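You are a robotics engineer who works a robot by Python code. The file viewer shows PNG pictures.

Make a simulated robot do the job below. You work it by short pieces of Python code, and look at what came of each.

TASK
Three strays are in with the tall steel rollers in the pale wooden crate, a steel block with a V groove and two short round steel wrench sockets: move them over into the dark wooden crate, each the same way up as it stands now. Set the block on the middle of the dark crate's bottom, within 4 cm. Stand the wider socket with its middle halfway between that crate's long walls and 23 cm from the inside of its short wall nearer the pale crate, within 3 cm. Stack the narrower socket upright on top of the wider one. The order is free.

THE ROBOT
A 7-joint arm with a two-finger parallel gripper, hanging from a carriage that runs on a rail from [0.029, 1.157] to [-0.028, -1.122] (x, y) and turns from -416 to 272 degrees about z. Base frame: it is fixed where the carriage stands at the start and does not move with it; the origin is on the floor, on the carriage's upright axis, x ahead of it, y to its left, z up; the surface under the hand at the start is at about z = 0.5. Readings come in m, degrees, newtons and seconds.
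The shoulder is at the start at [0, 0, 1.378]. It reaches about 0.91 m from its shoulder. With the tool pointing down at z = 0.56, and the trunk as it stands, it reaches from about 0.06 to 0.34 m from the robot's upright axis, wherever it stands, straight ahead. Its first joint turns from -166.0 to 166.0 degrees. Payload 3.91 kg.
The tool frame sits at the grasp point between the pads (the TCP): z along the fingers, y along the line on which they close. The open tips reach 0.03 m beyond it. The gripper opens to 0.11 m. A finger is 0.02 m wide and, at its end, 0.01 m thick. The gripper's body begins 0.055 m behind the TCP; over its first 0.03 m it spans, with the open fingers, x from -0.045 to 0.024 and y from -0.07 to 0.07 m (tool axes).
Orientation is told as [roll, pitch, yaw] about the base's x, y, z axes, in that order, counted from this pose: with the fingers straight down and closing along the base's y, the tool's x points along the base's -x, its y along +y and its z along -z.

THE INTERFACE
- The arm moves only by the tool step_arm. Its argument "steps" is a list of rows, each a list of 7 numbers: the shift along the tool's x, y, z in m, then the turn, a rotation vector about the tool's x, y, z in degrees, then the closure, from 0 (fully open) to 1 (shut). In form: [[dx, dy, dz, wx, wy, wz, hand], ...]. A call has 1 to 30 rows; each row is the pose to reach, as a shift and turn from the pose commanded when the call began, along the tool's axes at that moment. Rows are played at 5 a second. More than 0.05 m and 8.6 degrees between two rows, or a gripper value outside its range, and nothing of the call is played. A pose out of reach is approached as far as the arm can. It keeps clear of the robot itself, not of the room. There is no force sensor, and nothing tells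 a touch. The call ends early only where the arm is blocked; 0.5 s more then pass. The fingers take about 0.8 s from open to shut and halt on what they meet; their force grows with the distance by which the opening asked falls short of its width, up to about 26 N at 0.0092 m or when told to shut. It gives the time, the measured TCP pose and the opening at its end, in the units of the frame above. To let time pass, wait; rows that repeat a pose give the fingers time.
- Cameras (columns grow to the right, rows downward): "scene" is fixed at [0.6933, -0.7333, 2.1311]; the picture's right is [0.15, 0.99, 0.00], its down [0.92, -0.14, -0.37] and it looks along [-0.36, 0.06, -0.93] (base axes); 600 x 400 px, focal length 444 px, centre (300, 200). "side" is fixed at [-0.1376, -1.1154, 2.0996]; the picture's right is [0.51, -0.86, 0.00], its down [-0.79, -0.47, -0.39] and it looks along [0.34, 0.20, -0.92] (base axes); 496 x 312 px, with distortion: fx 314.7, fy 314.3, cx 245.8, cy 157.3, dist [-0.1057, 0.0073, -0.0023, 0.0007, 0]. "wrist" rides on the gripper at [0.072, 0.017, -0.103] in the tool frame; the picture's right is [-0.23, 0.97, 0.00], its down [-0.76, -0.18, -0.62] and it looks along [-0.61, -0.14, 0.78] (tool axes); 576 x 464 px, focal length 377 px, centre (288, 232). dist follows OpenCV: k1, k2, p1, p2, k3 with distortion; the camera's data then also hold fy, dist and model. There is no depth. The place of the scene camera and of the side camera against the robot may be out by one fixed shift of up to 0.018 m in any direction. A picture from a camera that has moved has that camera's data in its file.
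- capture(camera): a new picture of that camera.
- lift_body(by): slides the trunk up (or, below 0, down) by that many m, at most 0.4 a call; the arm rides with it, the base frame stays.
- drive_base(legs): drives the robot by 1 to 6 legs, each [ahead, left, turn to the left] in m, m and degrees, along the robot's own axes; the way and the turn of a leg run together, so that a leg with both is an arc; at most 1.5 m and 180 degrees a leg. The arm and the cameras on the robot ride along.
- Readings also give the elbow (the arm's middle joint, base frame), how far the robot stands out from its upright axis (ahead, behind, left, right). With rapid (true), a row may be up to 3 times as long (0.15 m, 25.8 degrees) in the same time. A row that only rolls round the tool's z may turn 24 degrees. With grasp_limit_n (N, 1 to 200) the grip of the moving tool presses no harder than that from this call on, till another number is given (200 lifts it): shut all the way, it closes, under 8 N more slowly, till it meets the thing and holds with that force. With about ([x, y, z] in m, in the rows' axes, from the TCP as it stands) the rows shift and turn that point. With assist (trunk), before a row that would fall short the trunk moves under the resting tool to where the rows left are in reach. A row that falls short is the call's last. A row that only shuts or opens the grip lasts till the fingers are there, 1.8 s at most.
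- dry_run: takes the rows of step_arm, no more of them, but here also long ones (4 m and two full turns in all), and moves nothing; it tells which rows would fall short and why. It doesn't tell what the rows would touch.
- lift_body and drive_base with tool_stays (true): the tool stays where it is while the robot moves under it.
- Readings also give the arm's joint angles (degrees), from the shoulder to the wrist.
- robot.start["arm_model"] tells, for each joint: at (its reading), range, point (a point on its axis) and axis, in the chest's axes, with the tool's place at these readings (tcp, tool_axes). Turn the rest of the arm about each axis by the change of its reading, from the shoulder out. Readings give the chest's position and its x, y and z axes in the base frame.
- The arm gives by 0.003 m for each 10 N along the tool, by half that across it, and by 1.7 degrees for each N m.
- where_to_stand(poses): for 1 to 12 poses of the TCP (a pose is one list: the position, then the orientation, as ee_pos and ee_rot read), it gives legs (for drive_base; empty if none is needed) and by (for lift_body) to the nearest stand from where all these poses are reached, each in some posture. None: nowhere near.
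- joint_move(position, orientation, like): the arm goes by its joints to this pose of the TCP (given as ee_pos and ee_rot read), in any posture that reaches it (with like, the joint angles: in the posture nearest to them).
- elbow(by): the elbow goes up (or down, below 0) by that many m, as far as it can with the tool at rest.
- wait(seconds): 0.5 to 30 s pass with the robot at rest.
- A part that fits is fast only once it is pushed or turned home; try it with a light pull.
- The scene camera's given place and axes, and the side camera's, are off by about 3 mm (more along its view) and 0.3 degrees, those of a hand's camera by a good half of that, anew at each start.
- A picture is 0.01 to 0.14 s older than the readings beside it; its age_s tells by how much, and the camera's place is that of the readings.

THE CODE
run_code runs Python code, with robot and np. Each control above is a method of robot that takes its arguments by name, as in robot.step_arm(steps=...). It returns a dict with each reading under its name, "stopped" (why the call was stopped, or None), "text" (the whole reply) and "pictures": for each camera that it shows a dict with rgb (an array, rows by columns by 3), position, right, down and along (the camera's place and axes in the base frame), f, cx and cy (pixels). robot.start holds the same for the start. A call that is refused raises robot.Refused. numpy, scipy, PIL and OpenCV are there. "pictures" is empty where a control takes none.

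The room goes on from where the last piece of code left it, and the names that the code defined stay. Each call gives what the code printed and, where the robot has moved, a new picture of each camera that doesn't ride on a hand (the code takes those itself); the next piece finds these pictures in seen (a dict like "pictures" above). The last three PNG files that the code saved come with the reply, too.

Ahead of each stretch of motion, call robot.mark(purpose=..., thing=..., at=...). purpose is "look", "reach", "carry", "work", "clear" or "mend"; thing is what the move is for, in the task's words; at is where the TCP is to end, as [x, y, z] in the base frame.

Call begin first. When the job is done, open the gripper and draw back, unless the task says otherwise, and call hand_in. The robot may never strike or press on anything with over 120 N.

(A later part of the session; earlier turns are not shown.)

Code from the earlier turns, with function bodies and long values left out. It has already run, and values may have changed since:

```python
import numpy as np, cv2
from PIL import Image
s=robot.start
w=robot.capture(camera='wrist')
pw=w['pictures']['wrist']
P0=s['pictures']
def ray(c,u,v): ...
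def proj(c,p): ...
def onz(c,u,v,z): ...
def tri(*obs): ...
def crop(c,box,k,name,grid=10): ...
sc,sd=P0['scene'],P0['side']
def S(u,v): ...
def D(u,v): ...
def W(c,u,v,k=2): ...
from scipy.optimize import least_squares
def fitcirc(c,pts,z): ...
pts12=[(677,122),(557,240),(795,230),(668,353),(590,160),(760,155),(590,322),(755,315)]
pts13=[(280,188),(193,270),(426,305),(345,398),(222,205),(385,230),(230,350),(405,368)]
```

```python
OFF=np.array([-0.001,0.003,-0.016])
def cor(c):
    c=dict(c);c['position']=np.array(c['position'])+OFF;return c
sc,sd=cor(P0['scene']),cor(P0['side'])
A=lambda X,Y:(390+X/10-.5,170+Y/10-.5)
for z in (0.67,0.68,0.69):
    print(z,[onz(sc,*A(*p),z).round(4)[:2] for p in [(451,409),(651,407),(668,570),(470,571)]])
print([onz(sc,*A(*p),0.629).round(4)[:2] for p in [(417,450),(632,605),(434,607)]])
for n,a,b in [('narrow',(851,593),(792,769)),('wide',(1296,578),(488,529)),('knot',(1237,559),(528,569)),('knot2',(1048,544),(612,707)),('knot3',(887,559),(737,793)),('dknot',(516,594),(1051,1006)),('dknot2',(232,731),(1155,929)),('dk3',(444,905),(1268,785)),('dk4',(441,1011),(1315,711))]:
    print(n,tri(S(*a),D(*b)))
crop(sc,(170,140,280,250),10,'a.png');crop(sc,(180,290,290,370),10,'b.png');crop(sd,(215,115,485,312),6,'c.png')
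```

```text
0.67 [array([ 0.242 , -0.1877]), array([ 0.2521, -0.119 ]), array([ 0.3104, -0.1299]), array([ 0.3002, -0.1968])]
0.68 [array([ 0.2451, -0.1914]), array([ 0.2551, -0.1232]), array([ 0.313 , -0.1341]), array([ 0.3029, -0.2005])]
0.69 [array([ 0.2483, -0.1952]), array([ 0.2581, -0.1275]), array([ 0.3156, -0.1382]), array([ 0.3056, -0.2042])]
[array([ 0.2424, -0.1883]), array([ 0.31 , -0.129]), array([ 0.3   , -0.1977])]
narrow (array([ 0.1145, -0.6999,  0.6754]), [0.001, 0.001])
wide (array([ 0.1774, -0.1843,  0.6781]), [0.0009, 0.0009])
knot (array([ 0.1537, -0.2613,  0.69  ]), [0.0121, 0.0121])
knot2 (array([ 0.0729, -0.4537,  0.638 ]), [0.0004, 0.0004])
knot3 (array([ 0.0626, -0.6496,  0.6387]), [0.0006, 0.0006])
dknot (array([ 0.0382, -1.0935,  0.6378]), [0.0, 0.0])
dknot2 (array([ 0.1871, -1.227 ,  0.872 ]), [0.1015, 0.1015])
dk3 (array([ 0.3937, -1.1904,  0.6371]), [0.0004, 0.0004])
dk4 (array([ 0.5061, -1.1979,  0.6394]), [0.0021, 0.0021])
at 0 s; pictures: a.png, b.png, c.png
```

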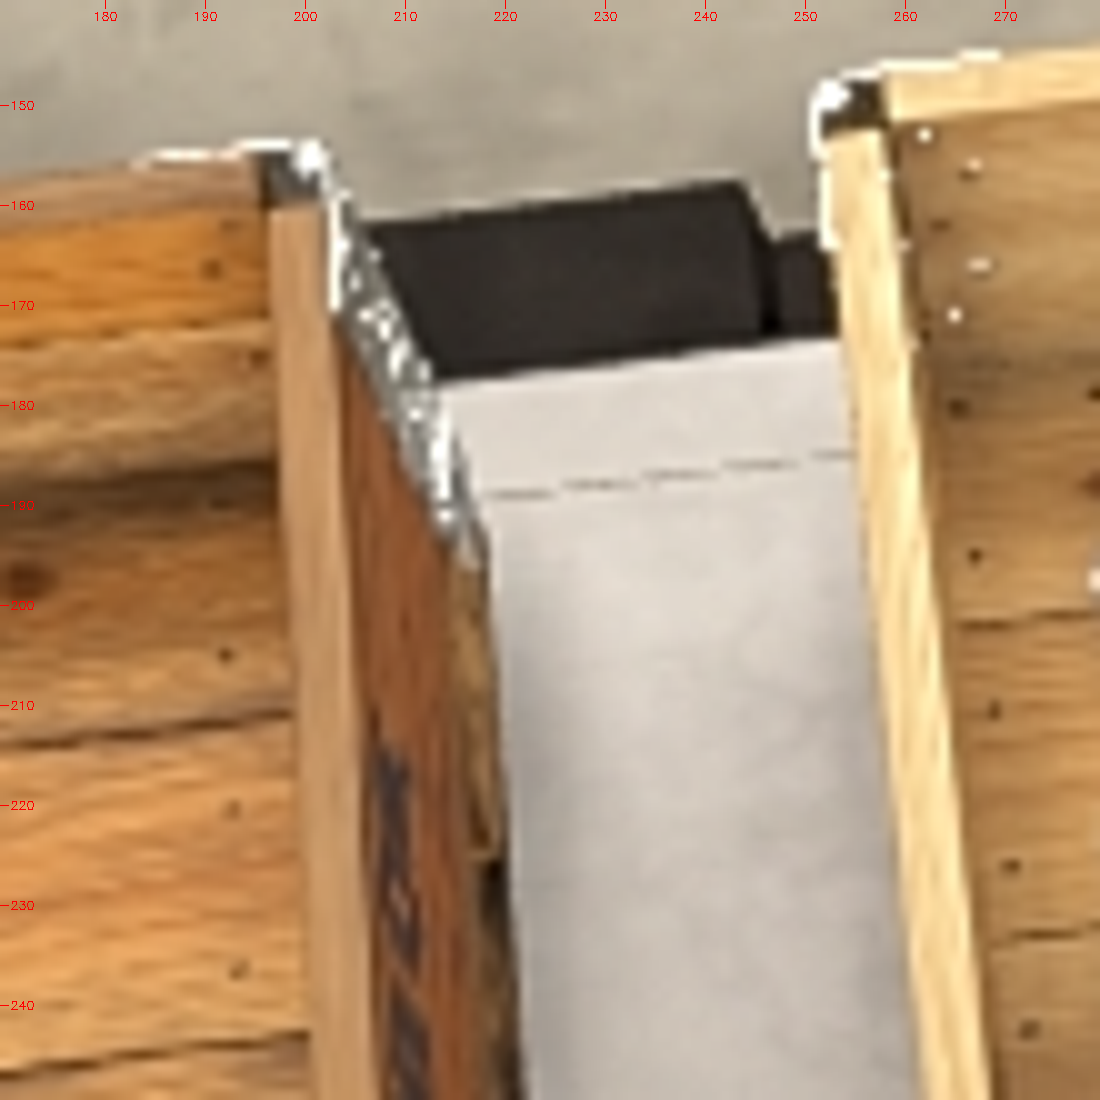

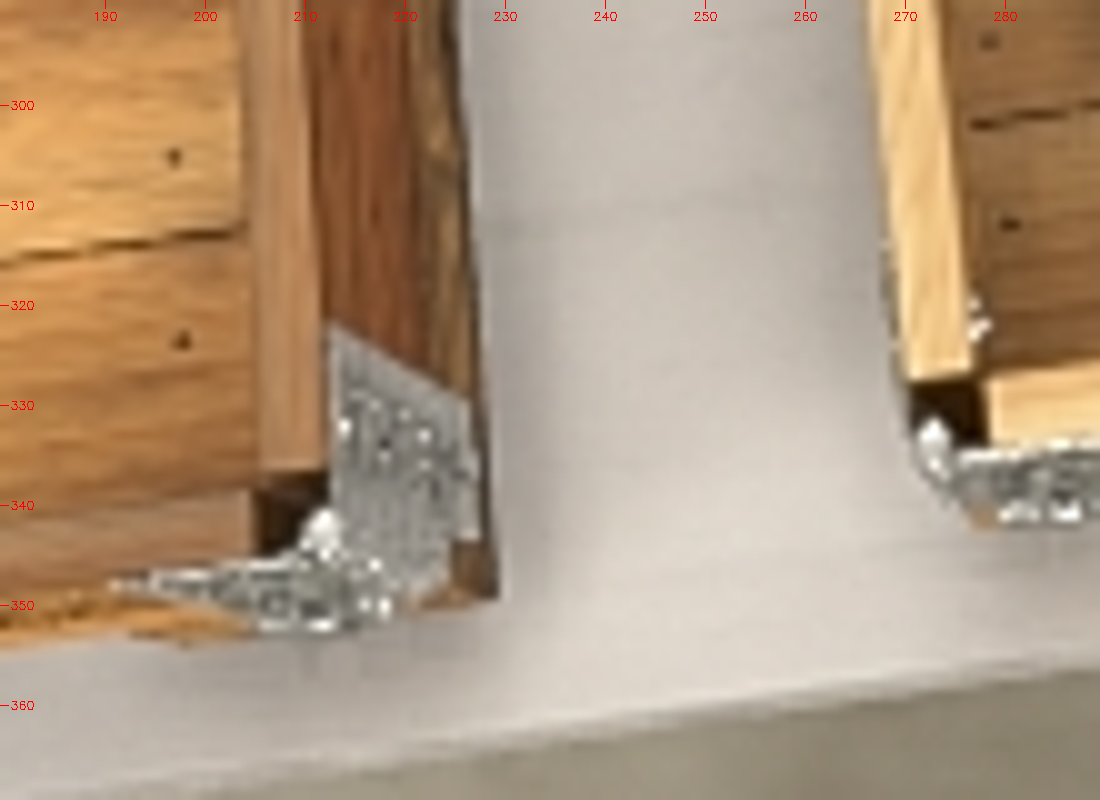

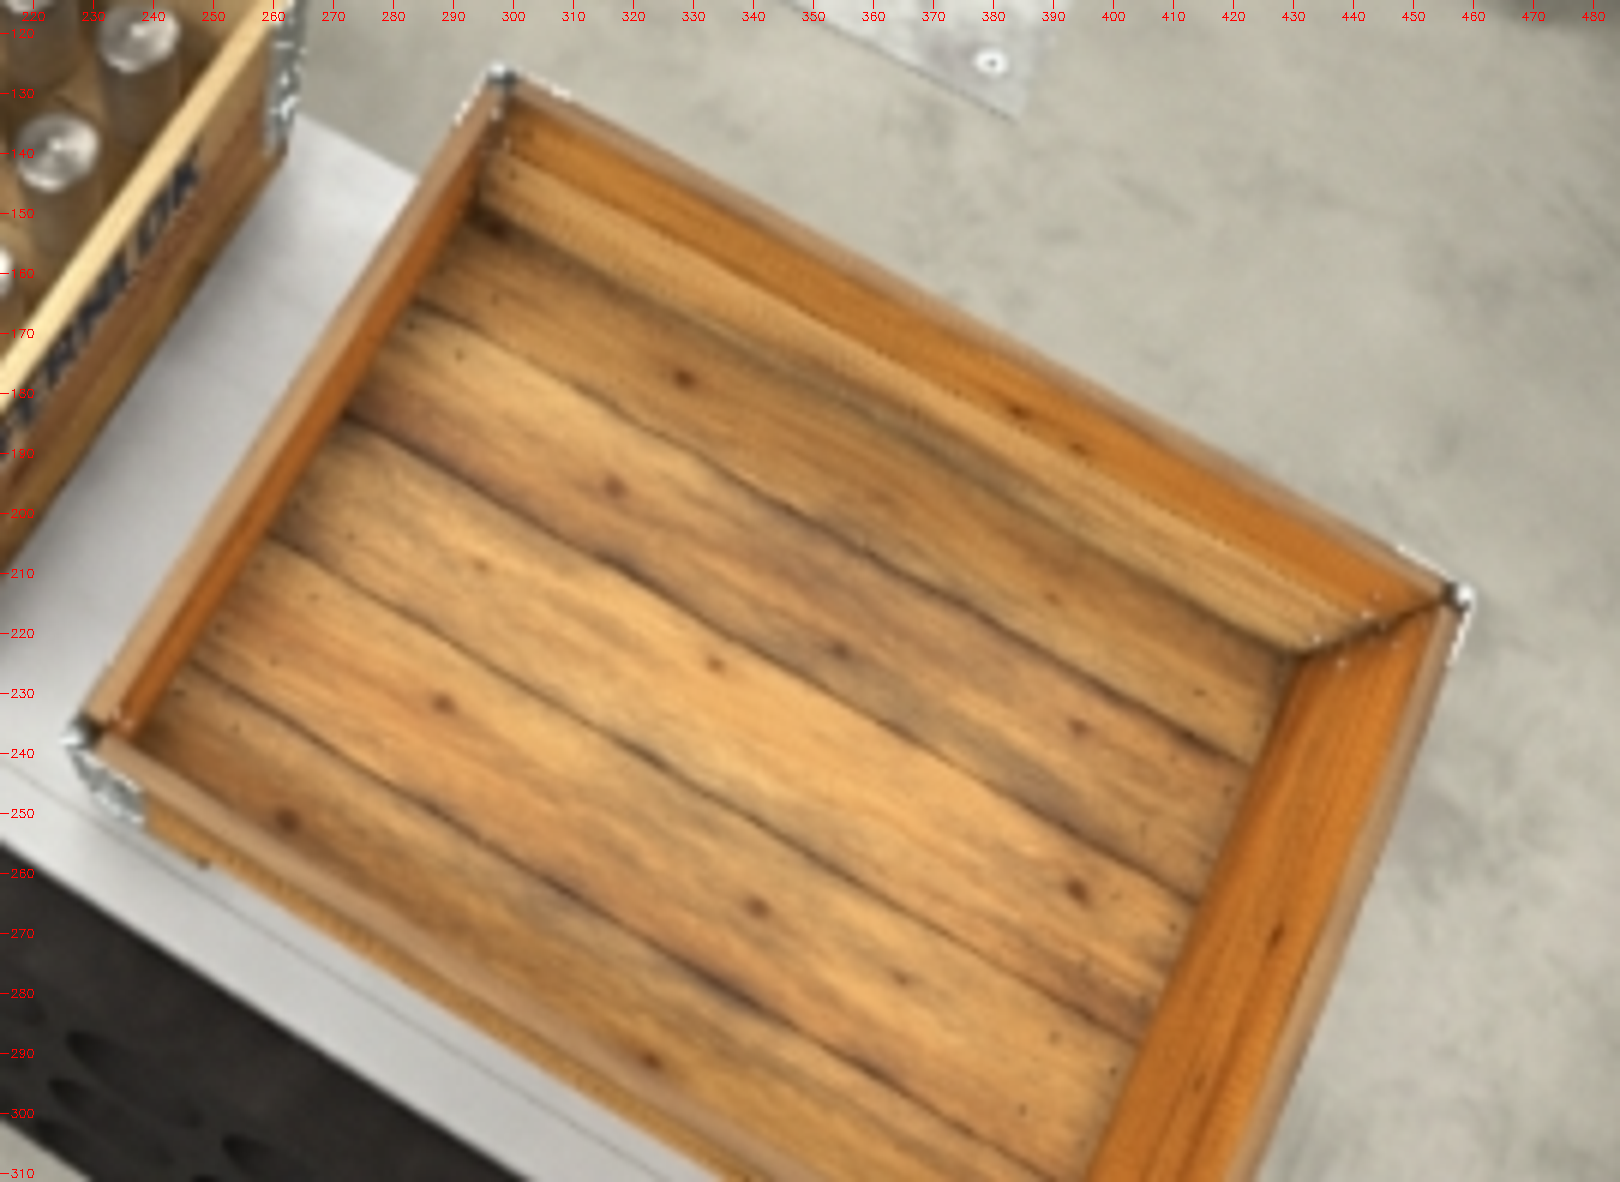

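```python
Aa=lambda X,Y:(sc,170+X/10-.5,140+Y/10-.5)
Bb=lambda X,Y:(sc,180+X/10-.5,290+Y/10-.5)
Cc=lambda X,Y:(sd,215+X/6-.5,115+Y/6-.5)
print(tri(Aa(267,206),Cc(103,733)),tri(Bb(253,482),Cc(505,97)))
for z in (0.828,0.835):
    print(z,[onz(*p,z).round(3)[:2] for p in (Aa(267,206),Bb(253,482),Cc(103,733),Cc(505,97),Cc(1440,603),Aa(884,124),Bb(978,372))])
print([onz(*p,0.636).round(3)[:2] for p in (Cc(1293,657),Cc(472,203),Cc(1090,1170))])
from scipy.spatial.transform import Rotation as Rot, Slerp
R0=np.diag([-1.,1,-1])
def Rm(rpy): return Rot.from_euler('xyz',rpy,degrees=True).as_matrix()@R0
cmd={'p':np.array(s['ee_pos']),'R':Rm([0,0,0])}
def rows_for(poses):
    out=[]
    for p,R,g in poses:
        d=cmd['R'].T@(np.array(p)-cmd['p']);w=Rot.from_matrix(cmd['R'].T@R).as_rotvec(degrees=True)
        out.append([*map(float,d),*map(float,w),float(g)])
    return out
from scipy.interpolate import PchipInterpolator
def path(way,step=0.04,rstep=7.5,n=None,ease=True):
    # way: list of (pos,[r,p,y],grip) incl. start; smooth pchip path, eased at both ends
    Pp=np.array([w[0] for w in way],float);E=np.array([w[1] for w in way],float);G=np.array([w[2] for w in way],float)
    seg=np.maximum(np.linalg.norm(np.diff(Pp,axis=0),axis=1)/step,np.linalg.norm(np.diff(E,axis=0),axis=1)/rstep)
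    t=np.r_[0,np.cumsum(np.maximum(seg,1e-3))]
    f=PchipInterpolator(t,np.c_[Pp,E,G]) if len(way)>2 else (lambda x:np.array([np.interp(x,t,c) for c in np.c_[Pp,E,G].T]).T)
    N=n or int(np.ceil(t[-1]))+(2 if ease else 0)
    wt=np.ones(N)
    if ease and N>=4: wt[0]=0.5;wt[-1]=0.3;wt[-2]=0.7
    u=np.cumsum(wt)/wt.sum()*t[-1]
    return [(q[:3],Rm(q[3:6]),float(np.clip(q[6],0,1))) for q in f(u)]
def chk(poses):
    pp=cmd['p'];RR=cmd['R'];m=0;a=0
    for p,R,g in poses:
        m=max(m,np.linalg.norm(p-pp));a=max(a,np.degrees(Rot.from_matrix(RR.T@R).magnitude()));pp,RR=p,R
    return len(poses),round(m,4),round(a,2)
def go(poses,**kw):
    r=robot.step_arm(steps=rows_for(poses),**kw)
    cmd['p']=np.array(poses[-1][0]);cmd['R']=poses[-1][1]
    print(r['text']);print('err',(np.array(r['ee_pos'])-cmd['p']).round(4))
    return r
def wrist(name=None,k=2):
    c=robot.capture(camera='wrist')['pictures']['wrist']
    if name: Image.fromarray(c['rgb']).resize((576*k,464*k),Image.BICUBIC).save(name)
    return c
ps=path([(cmd['p'],[0,0,0],0),([0.265,-0.25,0.872],[0,0,-62],0.08),([0.277,-0.17,0.85],[0,0,-92],0.13),([0.279,-0.158,0.80],[0,0,-99],0.15)])
print(chk(ps));print([ (p.round(3)) for p,R,g in ps])
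print(robot.dry_run(steps=rows_for(ps))['text'])
```

```text
(array([ 0.0021, -0.9631,  0.8233]), [0.001, 0.001]) (array([ 0.5579, -0.9774,  0.8282]), [0.0009, 0.0009])
0.828 [array([ 0.004, -0.961]), array([ 0.558, -0.977]), array([ 0.002, -0.965]), array([ 0.558, -0.978]), array([ 0.543, -1.735]), array([ 0.006, -0.761]), array([ 0.56 , -0.774])]
0.835 [array([ 0.008, -0.96 ]), array([ 0.558, -0.975]), array([ 0.001, -0.965]), array([ 0.555, -0.979]), array([ 0.539, -1.732]), array([ 0.009, -0.761]), array([ 0.56 , -0.774])]
[array([ 0.542, -1.732]), array([ 0.56 , -0.979]), array([ 0.106, -1.725])]
(16, np.float64(0.0291), np.float64(7.4))
[array([ 0.243, -0.396,  0.875]), array([ 0.246, -0.379,  0.875]), array([ 0.248, -0.362,  0.874]), array([ 0.251, -0.345,  0.874]), array([ 0.253, -0.327,  0.874]), array([ 0.256, -0.31 ,  0.874]), array([ 0.259, -0.292,  0.873]), array([ 0.261, -0.274,  0.873]), array([ 0.264, -0.256,  0.872]), array([ 0.267, -0.237,  0.871]), array([ 0.27 , -0.216,  0.868]), array([ 0.273, -0.196,  0.863]), array([ 0.276, -0.178,  0.856]), array([ 0.278, -0.166,  0.842]), array([ 0.279, -0.16 ,  0.814]), array([ 0.279, -0.158,  0.8  ])]
every row is in reach
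at 0 s; pictures: scene, side
```

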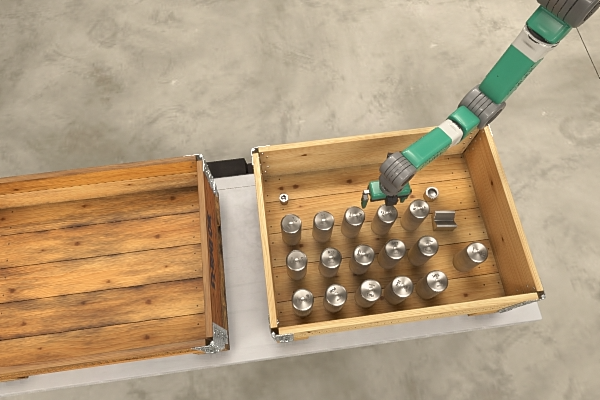

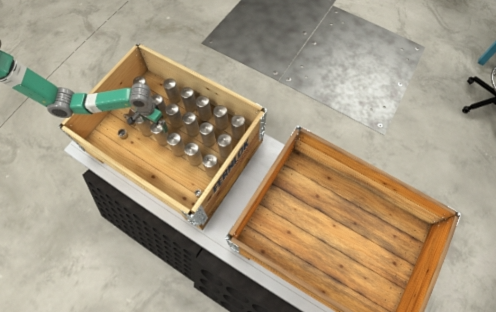

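```python
robot.mark(purpose='reach',thing='steel block with a V groove',at=[0.277,-0.159,0.668])
ps=path([(cmd['p'],[0,0,0],0),([0.264,-0.25,0.870],[0,0,-62],0.09),([0.275,-0.172,0.845],[0,0,-91],0.14),([0.277,-0.159,0.785],[0,0,-98.4],0.16)])
print(chk(ps))
r=go(ps)
w1=wrist('w.png')
```

```text
(16, np.float64(0.0306), np.float64(7.61))
time_s: 4.0
ee_pos: [0.2762, -0.1603, 0.7885]
ee_rot: [0.2, 0.0, -98.4]
finger_gap: 0.0932
joint angles: [41.1, -10.4, -9.3, 101.8, -1.6, -91.4, 66.4]
elbow: [-0.018, 0.0197, 1.0185]
joints allow a turn about the tool's z of: [110.0, -240.0]
trunk travel left (down, up): [-0.3, 0.28]
robot x, y, heading: [0.0008, 0.0034, -0.0]
stands out: [0.339, 0.1, 0.1, 0.212]
chest position: [0.0002, 0.0, 1.3781]
chest axes: [[1.0, 0.0, 0.0], [0.0, 1.0, 0.0], [0.0, 0.0, 1.0]]
err [-0.0008 -0.0013  0.0035]
at 4 s; pictures: scene, side, w.png
```

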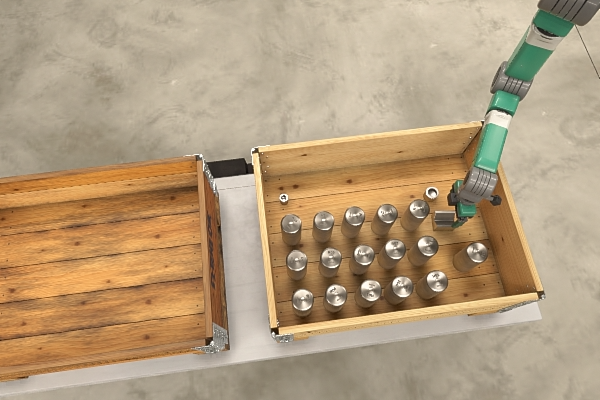

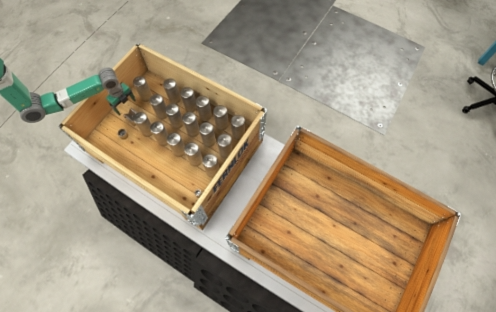

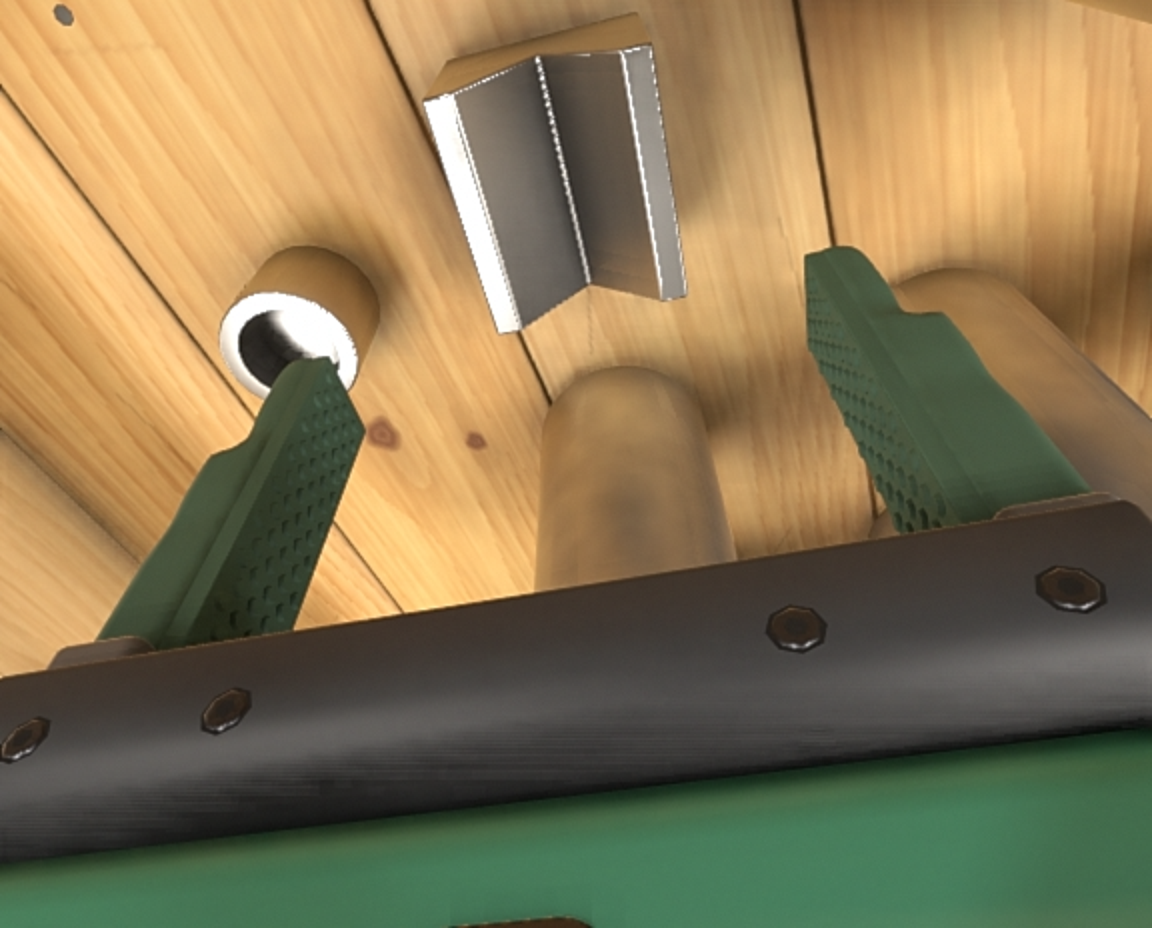

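```python
print({a:b for a,b in w1.items() if a!='rgb'})
print('knot',tri(W(pw,766,327),W(w1,476,440)))
top1=[(425,99),(653,44),(687,296),(501,334)]
topS=[(651,407),(668,570),(470,571),(451,409)]
for a,b in zip(top1,topS): print(tri(W(w1,*a),(sc,*A(*b))))
for z in (0.665,0.67,0.675,0.68):
    Q=np.array([onz(*W(w1,*p),z)[:2] for p in top1]);print(z,Q.round(4).tolist(),Q.mean(0).round(4),np.linalg.norm(Q-np.roll(Q,1,0),axis=1).round(4))
for z in (0.625,0.63,0.635,0.64):
    print(z,[onz(*W(w1,*p),z)[:2].round(4) for p in [(447,62),(638,13)]])
crop(w1,(90,105,210,215),9,'a.png');crop(w1,(200,0,360,180),6,'b.png')
```

```text
{'position': array([ 0.3033, -0.0897,  0.8902]), 'right': array([ 0.9298, -0.368 ,  0.0029]), 'down': array([-0.2895, -0.7266,  0.6232]), 'along': array([-0.2273, -0.5803, -0.7821]), 'f': 377.0, 'cx': 288.0, 'cy': 232.0, 'age_s': 0.028}
knot (array([ 0.267 , -0.2834,  0.7061]), [0.0845, 0.0845])
(array([ 0.2507, -0.1203,  0.6731]), [0.0022, 0.0022])
(array([ 0.3097, -0.1306,  0.6707]), [0.0009, 0.0009])
(array([ 0.2993, -0.1991,  0.6751]), [0.0023, 0.0023])
(array([ 0.2411, -0.1897,  0.6762]), [0.0027, 0.0027])
0.665 [[0.2465, -0.1217], [0.309, -0.1321], [0.2969, -0.2051], [0.2349, -0.1954]] [ 0.2718 -0.1636] [0.0746 0.0634 0.074  0.0627]
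0.67 [[0.2477, -0.121], [0.3089, -0.1311], [0.297, -0.2025], [0.2364, -0.193]] [ 0.2725 -0.1619] [0.0729 0.062  0.0724 0.0613]
0.675 [[0.249, -0.1203], [0.3087, -0.1302], [0.2971, -0.2], [0.238, -0.1907]] [ 0.2732 -0.1603] [0.0712 0.0606 0.0707 0.0599]
0.68 [[0.2502, -0.1196], [0.3086, -0.1292], [0.2973, -0.1974], [0.2395, -0.1883]] [ 0.2739 -0.1586] [0.0696 0.0592 0.0691 0.0585]
0.625 [array([ 0.248 , -0.1204]), array([ 0.3083, -0.1299])]
0.63 [array([ 0.2491, -0.1198]), array([ 0.3082, -0.1292])]
0.635 [array([ 0.2501, -0.1193]), array([ 0.3081, -0.1284])]
0.64 [array([ 0.2512, -0.1187]), array([ 0.308 , -0.1277])]
at 4 s; pictures: a.png, b.png
```

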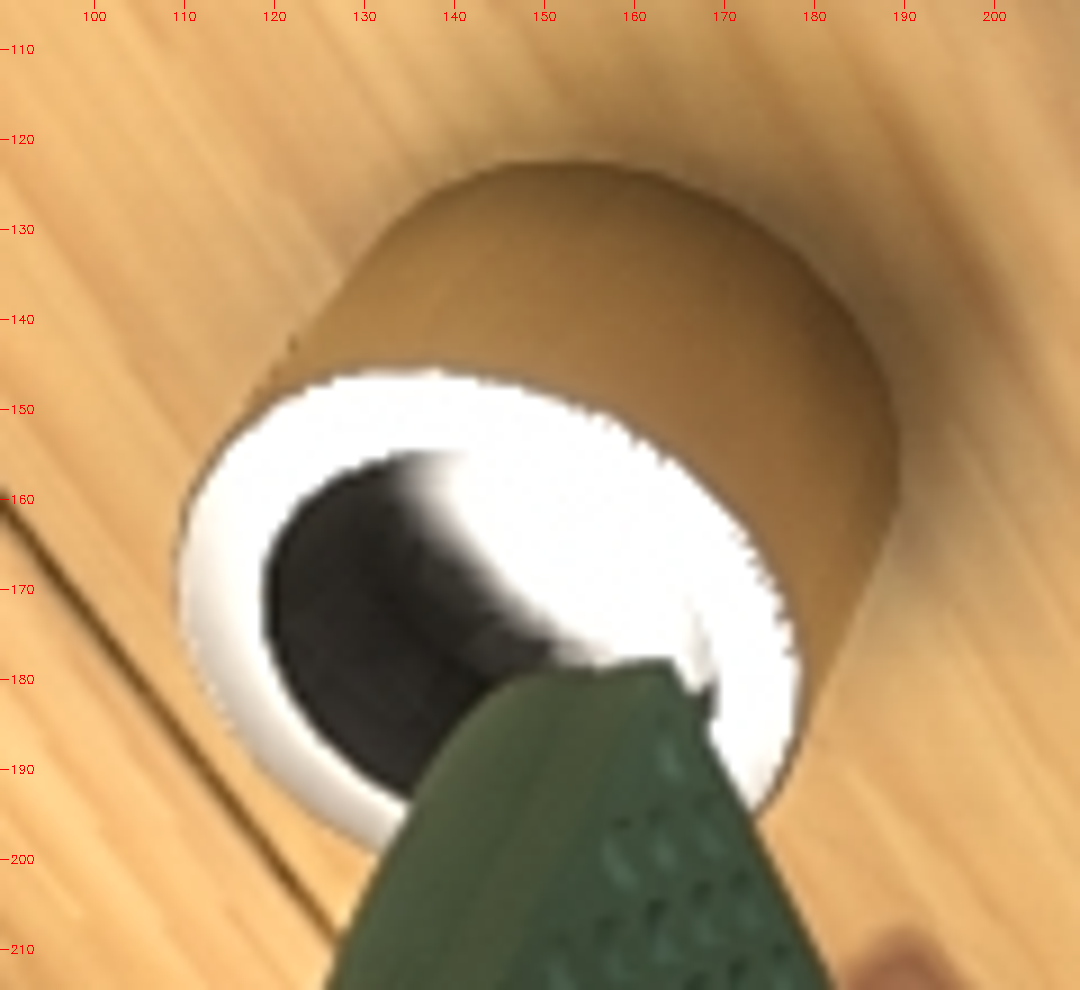

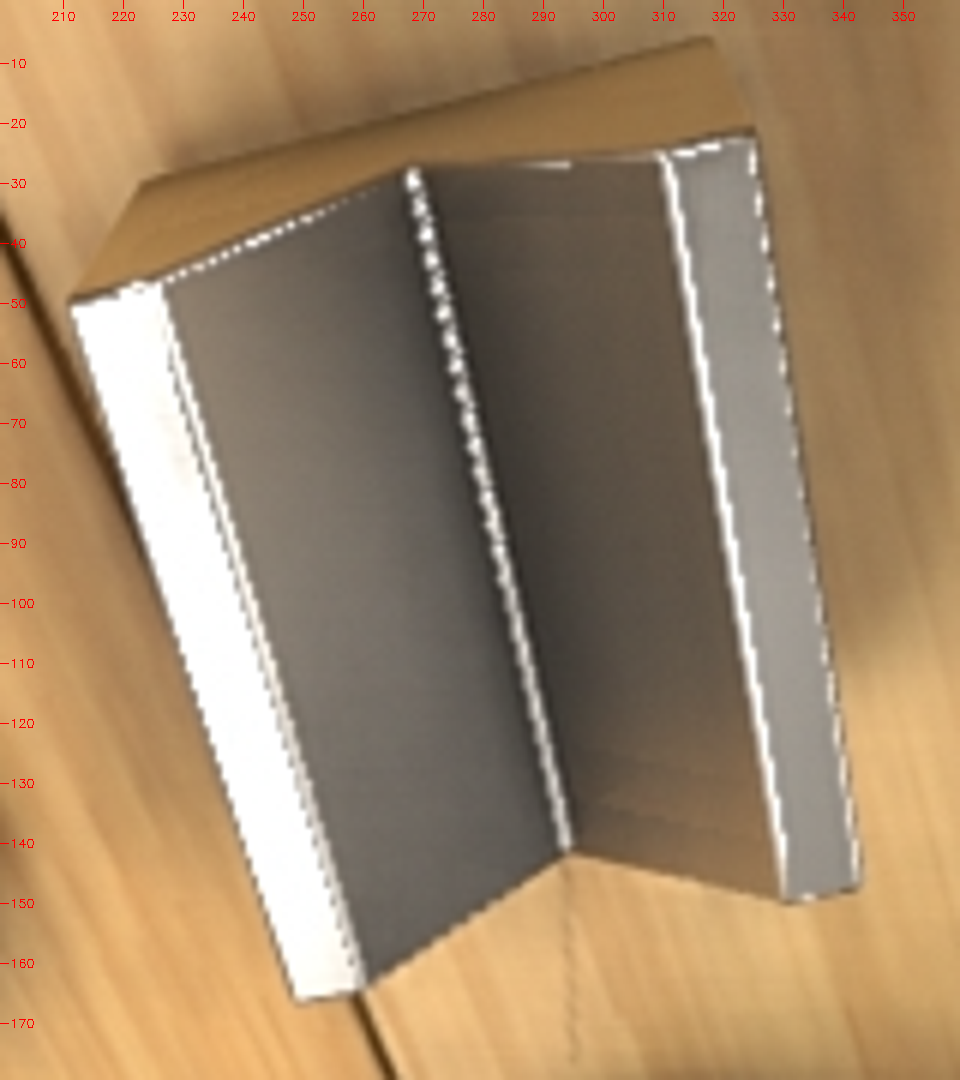

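```python
def line(c,pts,z):
    Q=np.array([onz(*W(c,*p),z)[:2] for p in pts]);k=np.polyfit(Q[:,1],Q[:,0],1);return k
for z in (0.62,0.625,0.63,0.635,0.64):
    a=line(pw,[(0,191),(270,130),(470,89),(700,37),(835,7)],z);b=line(w1,[(365,0),(420,119),(524,340),(550,400)],z)
    c=line(pw,[(150,397),(425,353),(545,330),(800,289)],z);d=line(w1,[(797,0),(815,125),(832,243)],z)
    print(z,a.round(4),b.round(4),np.polyval(a,-0.28).round(4),np.polyval(b,-0.28).round(4),'|',c.round(4),d.round(4),np.polyval(c,-0.28).round(4),np.polyval(d,-0.28).round(4))
C9=lambda X,Y:(90+(X+.5)/9-.5,105+(Y+.5)/9-.5)
outer=[(175,570),(200,470),(290,393),(420,369),(560,398),(690,475),(770,580),(802,690),(775,795),(370,852),(270,780),(200,670)]
inner=[(263,590),(290,515),(360,465),(430,450),(718,715),(400,795),(330,745),(280,670)]
bot=[(400,215),(480,172),(570,160),(680,180),(790,245),(865,335),(898,440)]
for z in (0.665,0.67,0.675,0.68): print(z,fitcirc(w1,[C9(*p) for p in outer],z),fitcirc(w1,[C9(*p) for p in inner],z))
for z in (0.625,0.63,0.635): print(z,fitcirc(w1,[C9(*p) for p in bot],z))
```

```text
0.62 [0.0341 0.2477] [0.0258 0.2341] 0.2382 0.2269 | [0.0451 0.3753] [0.0399 0.3608] 0.3626 0.3496
0.625 [0.0341 0.2468] [0.0258 0.2354] 0.2373 0.2282 | [0.0451 0.3726] [0.0399 0.3598] 0.36 0.3486
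0.63 [0.0341 0.2459] [0.0258 0.2367] 0.2363 0.2295 | [0.0451 0.37  ] [0.0399 0.3588] 0.3574 0.3476
0.635 [0.0341 0.245 ] [0.0258 0.238 ] 0.2354 0.2308 | [0.0451 0.3674] [0.0399 0.3578] 0.3548 0.3466
0.64 [0.0341 0.2441] [0.0258 0.2394] 0.2345 0.2321 | [0.0451 0.3647] [0.0399 0.3568] 0.3521 0.3456
0.665 (array([ 0.1644, -0.1755,  0.0231]), np.float64(0.0003)) (array([ 0.1645, -0.1757,  0.0168]), np.float64(0.0002))
0.67 (array([ 0.1675, -0.1736,  0.0226]), np.float64(0.0003)) (array([ 0.1676, -0.1738,  0.0164]), np.float64(0.0002))
0.675 (array([ 0.1706, -0.1717,  0.022 ]), np.float64(0.0003)) (array([ 0.1707, -0.1719,  0.016 ]), np.float64(0.0002))
0.68 (array([ 0.1737, -0.1698,  0.0215]), np.float64(0.0003)) (array([ 0.1737, -0.17  ,  0.0157]), np.float64(0.0002))
0.625 (array([ 0.1632, -0.1762,  0.0233]), np.float64(0.0001))
0.63 (array([ 0.1659, -0.1745,  0.0228]), np.float64(0.0001))
0.635 (array([ 0.1685, -0.1729,  0.0224]), np.float64(0.0001))
at 4 s; pictures: none, as the robot has not moved
```

```python
def ortho(c,z,xr,yr,res=0.0005):
    xs=np.arange(xr[0],xr[1],res);ys=np.arange(yr[0],yr[1],res)
    X,Y=np.meshgrid(xs,ys,indexing='ij')
    Pn=np.c_[X.ravel(),Y.ravel(),np.full(X.size,z)]
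    uv=proj(c,Pn).reshape(*X.shape,2).astype(np.float32)
    bad=((Pn-c['position'])@c['along']<=0).reshape(X.shape);uv[bad]=-10
    a=cv2.remap(c['rgb'],uv[...,0],uv[...,1],cv2.INTER_CUBIC)
    for x in np.arange(np.ceil(xr[0]/0.05)*0.05,xr[1],0.05):
        for y in np.arange(np.ceil(yr[0]/0.05)*0.05,yr[1],0.05):
            cv2.drawMarker(a,(int(round((y-yr[0])/res)),int(round((x-xr[0])/res))),(0,0,255),cv2.MARKER_CROSS,8,1)
        cv2.putText(a,'%.2f'%x,(2,int((x-xr[0])/res)+4),0,0.4,(255,0,0),1)
    for y in np.arange(np.ceil(yr[0]/0.05)*0.05,yr[1],0.05): cv2.putText(a,'%.2f'%y,(int((y-yr[0])/res)-20,12),0,0.4,(255,0,0),1)
    return a
sc1,sd1=cor(seen['scene']),cor(seen['side'])
xr,yr=(0.05,0.45),(-0.45,-0.03)
ims=[ortho(c,0.633,xr,yr) for c in (w1,sc1,pw,sd1)]
Image.fromarray(np.vstack([np.hstack(ims[:2]),np.hstack(ims[2:])])).save('a.png')
```

```text
at 4 s; pictures: a.png
```

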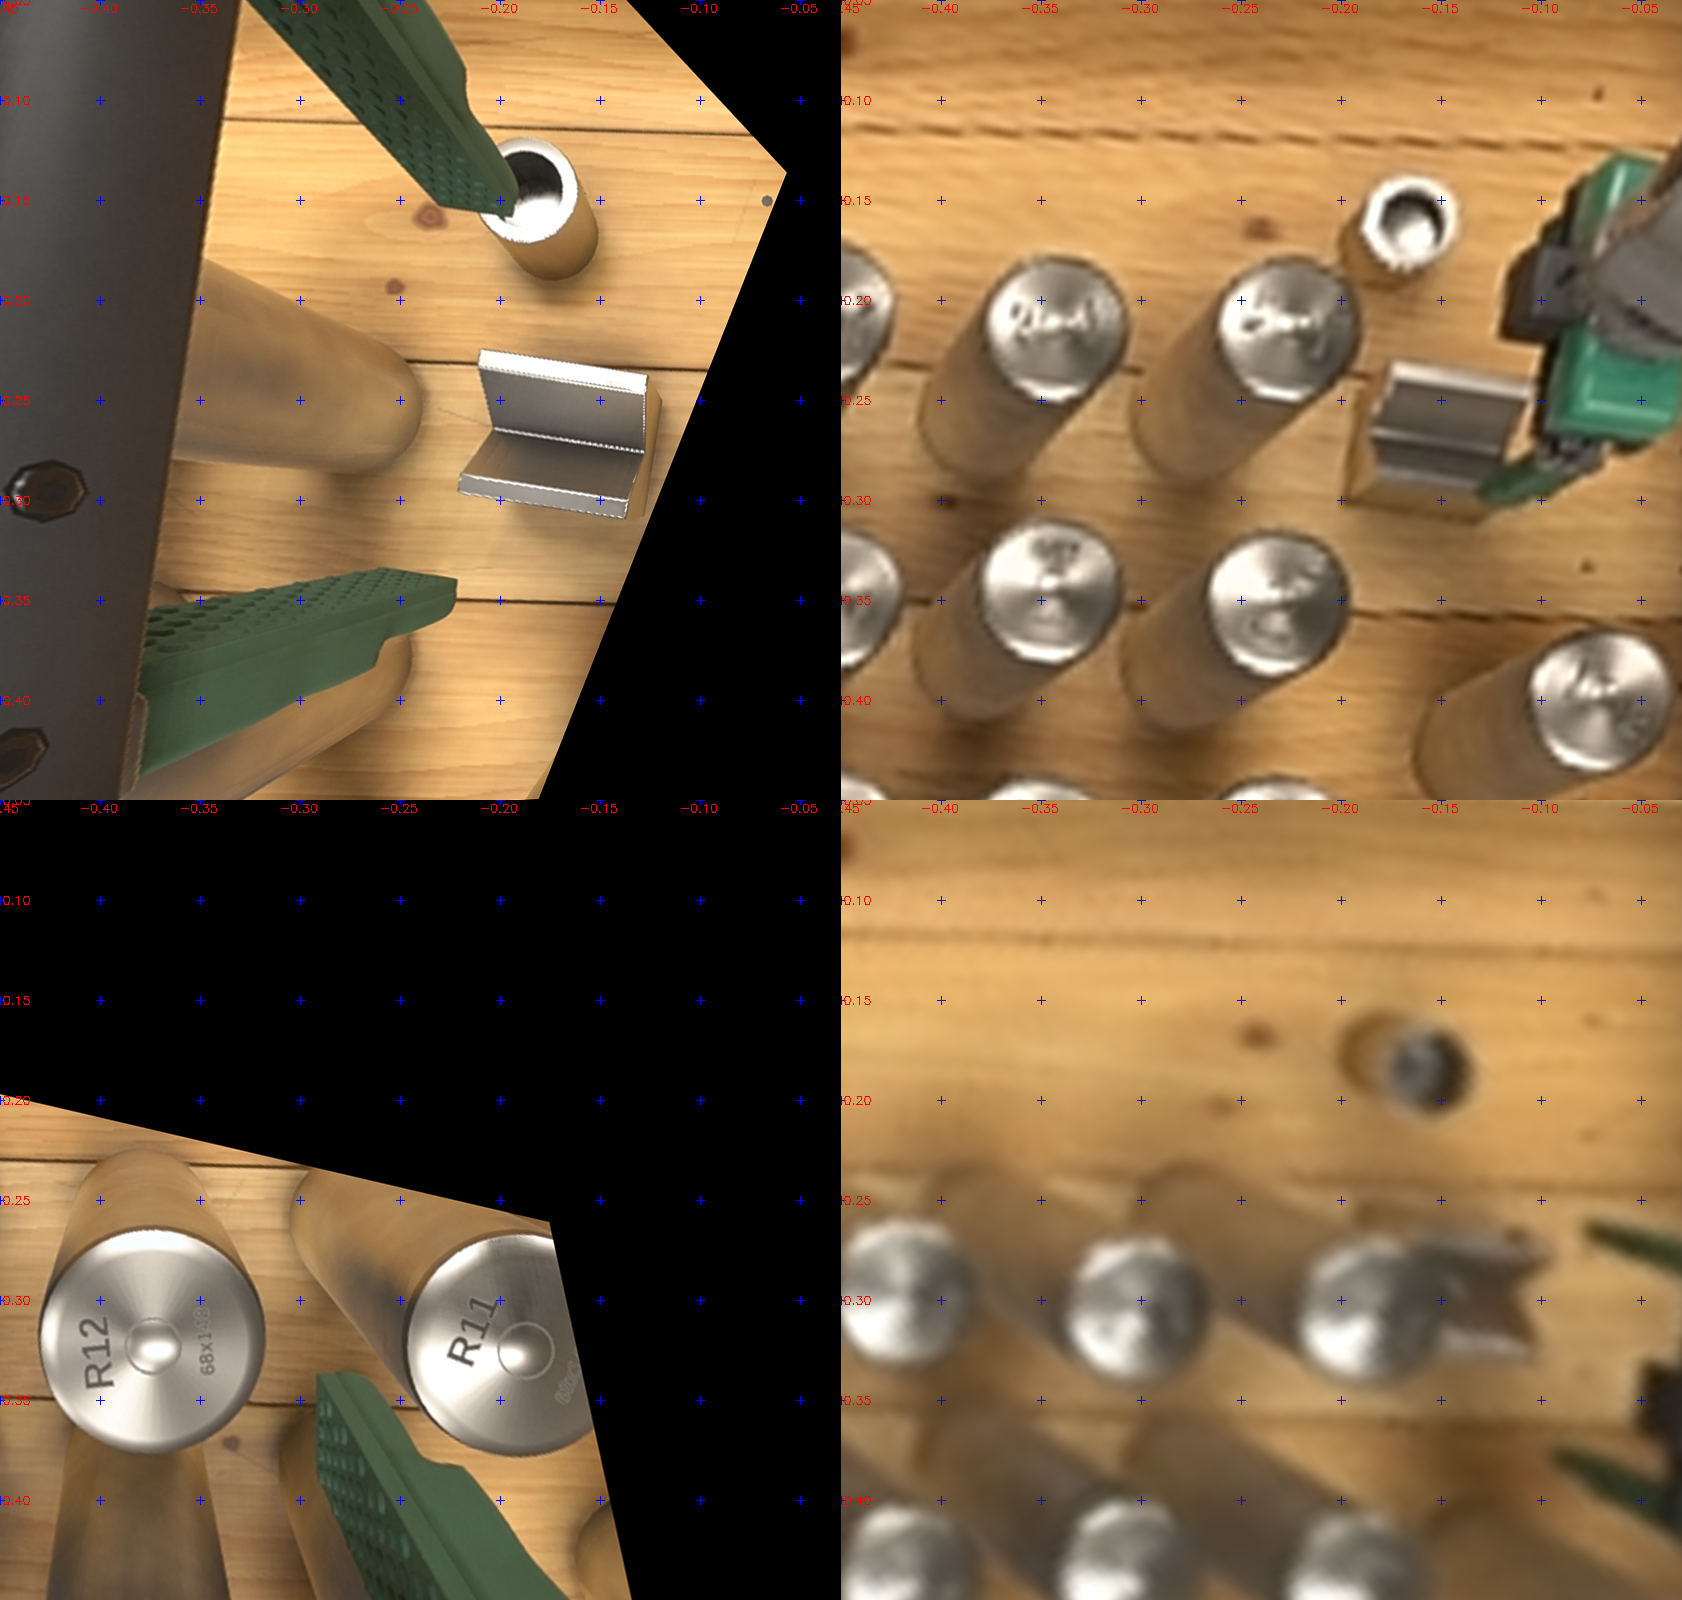

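```python
def O(c,X,Y,ox,oy,z=0.633,xr=(0.05,0.45),yr=(-0.45,-0.03),res=0.0005):
    return tuple(proj(c,[xr[0]+(Y-oy)*res,yr[0]+(X-ox)*res,z])[0])
def w2(u,v): return ((u+.5)/2-.5,(v+.5)/2-.5)
def s3(u,v): return ((u+.5)/3-.5,(v+.5)/3-.5)
def d4(u,v): return ((u+.5)/4-.5,(v+.5)/4-.5)
cams={'sc':P0['scene'],'sd':P0['side'],'w0':pw,'w1':w1}
# points: name, kind (F floor, R roller top, B block top, W wide top, None free), obs
pts=[('knotA','F',{'w1':w2(383,433),'sc':O(sc1,1260,229,841,0),'sd':O(sd1,1257,1037,841,800)}),
('knotB','F',{'w1':w2(476,440),'sd':O(sd1,1222,1106,841,800)}),
('nail','F',{'w1':w2(64,15),'sc':A(665,177),'sd':O(sd1,1592,1020,841,800)}),
('knot2','F',{'sc':s3(1048,544),'sd':d4(612,707)}),('knot3','F',{'sc':s3(887,559),'sd':d4(737,793)}),
('dk1','F',{'sc':s3(516,594),'sd':d4(1051,1006)}),('dk3','F',{'sc':s3(444,905),'sd':d4(1268,785)}),('dk4','F',{'sc':s3(441,1011),'sd':d4(1315,711)}),
('R13','R',{'w0':w2(305,311),'sc':s3(1064,647),'sd':d4(696,555)}),('R12','R',{'w0':w2(677,256),'sc':s3(1163,640)}),
('R11','R',{'w0':w2(1090,171),'sc':s3(1258,625)}),('R07','R',{'w0':w2(714,556),'sc':s3(1186,746),'sd':d4(689,437)}),
('R08','R',{'w0':w2(458,600),'sc':s3(1093,764),'sd':d4(757,472)}),('R14','R',{'w0':w2(4,380),'sc':s3(971,661),'sd':d4(766,595)}),
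('R15','R',{'sc':s3(873,671),'sd':d4(840,642)}),('R1','R',{'sc':s3(1311,841),'sd':d4(680,335)}),
('wide','W',{'w1':tuple(proj(w1,[0.1706,-0.1717,0.675])[0]),'sc':A(422,228),'sd':(121.6,132.4)}),
('narrow',None,{'sc':(283.4,197.2),'sd':d4(792,769)}),
('dc1','T',{'sc':Aa(267,206)[1:],'sd':Cc(103,733)[1:]}),('dc2','T',{'sc':Bb(253,482)[1:],'sd':Cc(505,97)[1:]}),('dc3','T',{'sd':Cc(1440,603)[1:]}),
('pc1','T',{'sc':Aa(884,124)[1:]}),('pc2','T',{'sc':Bb(978,372)[1:]}),
]+[('b%d'%i,'B',{'w1':w2(*a),'sc':A(*b)}) for i,(a,b) in enumerate(zip(top1,topS))]
lines=[{'w0':[w2(*p) for p in [(0,191),(270,130),(470,89),(700,37),(835,7)]],'w1':[w2(*p) for p in [(365,0),(420,119),(524,340),(550,400)]]},
{'w0':[w2(*p) for p in [(150,397),(425,353),(545,330),(800,289)]],'w1':[w2(*p) for p in [(797,0),(815,125),(832,243)]]}]
def adj(c,dp,dr,local):
    c=dict(c);M=np.c_[c['right'],c['down'],c['along']]
    if local: c['position']=np.array(c['position'])+M@dp; M=M@Rot.from_rotvec(dr).as_matrix()
    else: c['position']=np.array(c['position'])+dp; M=Rot.from_rotvec(dr).as_matrix()@M
    c['right'],c['down'],c['along']=M.T;return c
def mk(q):
    out={}
    for k,c in cams.items():
        if k=='sc': out[k]=adj(c,q[0:3]+q[18:21],q[3:6],False)
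        elif k=='sd': out[k]=adj(c,q[6:9]+q[18:21],q[9:12],False)
        else: out[k]=adj(c,q[12:15],q[15:18],True)
    return out
def solve():
    def res(q,show=False):
        C=mk(q);Z={'F':q[21],'R':q[21]+0.148,'B':q[22],'W':q[23],'T':q[24]}
        r=list(q[0:3]/0.003)+list(q[3:6]/0.004)+list(q[6:9]/0.003)+list(q[9:12]/0.004)+list(q[12:15]/0.0015)+list(q[15:18]/0.0025)+list(q[18:21]/0.01)
        for i,(n,k,ob) in enumerate(pts):
            p=q[25+3*i:28+3*i]
            if k: r.append((p[2]-Z[k])/(0.0012 if k=='R' else 0.0005))
            e=[]
            for cn,uv in ob.items():
                d=proj(C[cn],p)[0]-uv;r+=list(d/(0.5 if cn in('sc','sd') else 1.0));e.append((cn,d.round(1).tolist()))
            if show: print(n,p.round(4),e)
        o=25+3*len(pts)
        for j,L in enumerate(lines):
            a,b=q[o+2*j:o+2*j+2]
            for cn,us in L.items():
                for uv in us:
                    p=onz(C[cn],*uv,q[21]);r.append((p[0]-a-b*p[1])/0.001)
                    if show: print('line',j,cn,round(r[-1],1),end='; ')
        return np.array(r)
    q0=np.r_[np.zeros(21),0.635,0.675,0.675,0.83,np.concatenate([onz(cams[list(ob)[0]],*ob[list(ob)[0]],0.7) for n,k,ob in pts]),[0.24,0.03]*len(lines)]
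    R=least_squares(res,q0,x_scale=0.003,loss='soft_l1',f_scale=2);res(R.x,True)
    sg=np.sqrt(np.diag(np.linalg.pinv(R.jac.T@R.jac)))
    print();print(R.x[:21].reshape(-1,3).round(4));print('z',R.x[21:25].round(4),sg[21:25].round(4));return R.x
q=solve()
```

```text
knotA [ 0.1612 -0.2338  0.6313] [('w1', [-0.2, 0.3]), ('sc', [0.3, 0.2]), ('sd', [0.1, 0.0])]
knotB [ 0.1965 -0.2513  0.6314] [('w1', [-0.1, -0.0]), ('sd', [0.1, -0.0])]
nail [ 0.1522 -0.0651  0.6314] [('w1', [-0.1, 0.0]), ('sc', [0.1, 0.2]), ('sd', [0.2, 0.2])]
knot2 [ 0.0654 -0.4479  0.6314] [('sc', [0.2, -0.1]), ('sd', [0.2, 0.1])]
knot3 [ 0.0546 -0.6467  0.6314] [('sc', [0.2, 0.0]), ('sd', [0.1, 0.2])]
dk1 [ 0.0299 -1.0974  0.6314] [('sc', [0.2, -0.0]), ('sd', [0.2, 0.1])]
dk3 [ 0.3902 -1.1963  0.6314] [('sc', [0.2, 0.1]), ('sd', [0.2, 0.2])]
dk4 [ 0.5038 -1.204   0.6314] [('sc', [-0.0, 0.3]), ('sd', [-0.3, 0.4])]
R13 [ 0.2481 -0.4843  0.7794] [('w0', [0.1, 0.0]), ('sc', [-0.3, -0.1]), ('sd', [-0.1, -0.0])]
R12 [ 0.256  -0.3764  0.779 ] [('w0', [0.1, 0.2]), ('sc', [-0.1, -0.3])]
R11 [ 0.2566 -0.2693  0.7796] [('w0', [-0.3, -0.1]), ('sc', [0.5, -0.1])]
R07 [ 0.3758 -0.3797  0.7791] [('w0', [-0.0, 0.1]), ('sc', [-0.1, -0.0]), ('sd', [-0.3, -0.1])]
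R08 [ 0.3783 -0.481   0.7788] [('w0', [0.3, 0.4]), ('sc', [-0.6, -0.3]), ('sd', [-0.2, -0.3])]
R14 [ 0.2487 -0.5855  0.7796] [('w0', [0.0, -0.2]), ('sc', [-0.1, 0.1]), ('sd', [0.0, -0.3])]
R15 [ 0.2427 -0.6912  0.7792] [('sc', [-0.2, -0.1]), ('sd', [-0.2, -0.3])]
R1 [ 0.4936 -0.2776  0.7794] [('sc', [-0.2, 0.2]), ('sd', [-0.4, -0.1])]
wide [ 0.1697 -0.1726  0.6682] [('w1', [0.1, -0.0]), ('sc', [0.0, -0.1]), ('sd', [-0.0, 0.0])]
narrow [ 0.1074 -0.6979  0.6715] [('sc', [-0.0, 0.0]), ('sd', [-0.0, -0.0])]
dc1 [-0.0052 -0.9647  0.8271] [('sc', [-0.1, -0.2]), ('sd', [0.0, -0.3])]
dc2 [ 0.556  -0.9807  0.8272] [('sc', [0.2, 0.1]), ('sd', [0.2, 0.4])]
dc3 [ 0.5413 -1.746   0.8272] [('sd', [0.0, -0.0])]
pc1 [-0.0027 -0.7616  0.8272] [('sc', [-0.0, -0.0])]
pc2 [ 0.5581 -0.7758  0.8272] [('sc', [-0.0, -0.0])]
b0 [ 0.2533 -0.1176  0.6811] [('w1', [-0.1, -0.1]), ('sc', [-0.2, 0.2])]
b1 [ 0.3114 -0.1271  0.6811] [('w1', [-0.0, 0.1]), ('sc', [0.2, 0.1])]
b2 [ 0.3004 -0.1948  0.6811] [('w1', [0.1, 0.0]), ('sc', [0.0, -0.1])]
b3 [ 0.2429 -0.1859  0.6811] [('w1', [-0.1, 0.0]), ('sc', [-0.0, 0.1])]
line 0 w0 -0.2; line 0 w0 -0.6; line 0 w0 0.6; line 0 w0 0.3; line 0 w0 0.2; line 0 w1 -0.6; line 0 w1 -0.4; line 0 w1 0.6; line 0 w1 0.2; line 1 w0 -1.2; line 1 w0 1.2; line 1 w0 -0.0; line 1 w0 1.9; line 1 w1 -0.3; line 1 w1 -0.4; line 1 w1 -0.6; 
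[[ 0.0007 -0.0003 -0.0002]
 [ 0.0019 -0.0032 -0.0023]
 [-0.0012  0.0002  0.0003]
 [ 0.0006  0.0037  0.0004]
 [ 0.0019 -0.0018 -0.0013]
 [ 0.0025  0.0016 -0.0027]
 [-0.0054 -0.0009  0.0018]]
z [0.6314 0.6811 0.6682 0.8272] [0.0025 0.0028 0.003  0.0041]
at 4 s; pictures: none, as the robot has not moved
```

```python
def Wc(c): return adj(c,q[12:15],q[15:18],True)
Mt=Rm([0,0,0]).T@np.c_[pw['right'],pw['down'],pw['along']]
print(Mt.T.round(4))
Mt1=cmd['R'].T@np.c_[w1['right'],w1['down'],w1['along']];print(Mt1.T.round(4))
def tcp_of(c,R=None):
    R=cmd['R'] if R is None else R
    return np.array(c['position'])-R@np.array([0.072,0.017,-0.103])
print(tcp_of(pw,Rm([0,0,0])),tcp_of(w1))
def toolcam(c,Rr,p):
    d=dict(c);d['position']=Rr.T@(c['position']-p)
    for k in('right','down','along'): d[k]=Rr.T@np.array(c[k])
    return d
for nm,cc in (('raw',w1),('adj',Wc(w1))):
    t=toolcam(cc,cmd['R'],tcp_of(w1))
    print(nm,[onz(*W(t,*p),0.03).round(4)[:2] for p in [(332,360),(365,430),(805,255),(808,338)]])
for nm,cc in (('raw',pw),('adj',Wc(pw))):
    t=toolcam(cc,Rm([0,0,0]),tcp_of(pw,Rm([0,0,0])))
    print(nm,[onz(*W(t,*p),0.03).round(4)[:2] for p in [(291,365),(329,437),(850,244),(851,331)]])
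```

```text
[[-2.267e-01  9.740e-01 -8.000e-04]
 [-7.620e-01 -1.779e-01 -6.227e-01]
 [-6.066e-01 -1.405e-01  7.825e-01]]
[[-0.2282  0.9736 -0.0029]
 [-0.7611 -0.1803 -0.6232]
 [-0.6073 -0.1401  0.7821]]
[ 0.2408 -0.4041  0.8764] [ 0.27596439 -0.1584442   0.7872    ]
raw [array([ 0.0066, -0.0489]), array([-0.0113, -0.0494]), array([0.0072, 0.0456]), array([-0.0105,  0.0454])]
adj [array([ 0.0086, -0.0462]), array([-0.0092, -0.0466]), array([0.0095, 0.0481]), array([-0.0081,  0.0479])]
raw [array([ 0.0074, -0.0577]), array([-0.0113, -0.0579]), array([0.0077, 0.0535]), array([-0.0106,  0.0536])]
adj [array([ 0.0094, -0.055 ]), array([-0.0092, -0.0551]), array([0.0101, 0.056 ]), array([-0.0082,  0.0561])]
at 4 s; pictures: none, as the robot has not moved
```

```python
cmd['p']=tcp_of(w1)
ZB=0.672
ps=path([(cmd['p'],[0,0,-98.4],0.16),([0.277,-0.1563,0.73],[0,0,-99],0.18),([0.277,-0.1563,ZB],[0,0,-99],0.2)],step=0.032)
ps+=[(ps[-1][0],ps[-1][1],1.0)]
print(chk(ps))
r=go(ps)
w2_=wrist('w.png')
print(tcp_of(w2_))
if 0.052<r['finger_gap']<0.064:
    robot.mark(purpose='carry',thing='steel block with a V groove',at=[0.272,-1.355,ZB])
    ps=path([(cmd['p'],[0,0,-99],1),([0.277,-0.1563,0.80],[0,0,-99],1),([0.280,-0.165,0.87],[0,0,-97],1),([0.285,-0.20,0.905],[0,0,-94],1)],step=0.038)
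    print(chk(ps));print(robot.dry_run(steps=rows_for(ps))['text'])
    r=go(ps)
    w3=wrist('w3.png');print(tcp_of(w3))
```

```text
(7, np.float64(0.0256), np.float64(0.32))
time_s: 6.7
ee_pos: [0.2779, -0.1552, 0.6717]
ee_rot: [-0.1, 0.1, -98.8]
finger_gap: 0.0598
joint angles: [40.1, -5.4, -9.4, 77.0, -0.9, -71.8, 68.4]
elbow: [0.0074, 0.0044, 1.0199]
joints allow a turn about the tool's z of: [100.0, -240.0]
trunk travel left (down, up): [-0.3, 0.28]
robot x, y, heading: [0.0008, 0.0034, -0.0]
stands out: [0.337, 0.1, 0.1, 0.21]
chest position: [-0.0001, 0.0, 1.3781]
chest axes: [[1.0, 0.0, -0.0003], [0.0, 1.0, 0.0], [0.0003, 0.0, 1.0]]
err [ 0.0009  0.0011 -0.0003]
[ 0.27704602 -0.15675417  0.671     ]
(9, np.float64(0.0341), np.float64(1.48))
every row is in reach
time_s: 9.1
ee_pos: [0.2849, -0.1997, 0.9033]
ee_rot: [0.1, -0.3, -94.2]
finger_gap: 0.0001
joint angles: [40.2, -3.9, -5.1, 114.9, -0.5, -110.9, 58.8]
elbow: [0.0079, -0.0052, 1.0221]
joints allow a turn about the tool's z of: [110.0, -230.0]
trunk travel left (down, up): [-0.3, 0.28]
robot x, y, heading: [0.0008, 0.0034, -0.0]
stands out: [0.343, 0.1, 0.1, 0.253]
chest position: [0.0002, 0.0, 1.3781]
chest axes: [[1.0, 0.0, 0.0], [0.0, 1.0, 0.0], [0.0, 0.0, 1.0]]
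err [-0.0001  0.0003 -0.0017]
[ 0.28601895 -0.19763875  0.9039    ]
at 9 s; pictures: scene, side, w.png, w3.png
```

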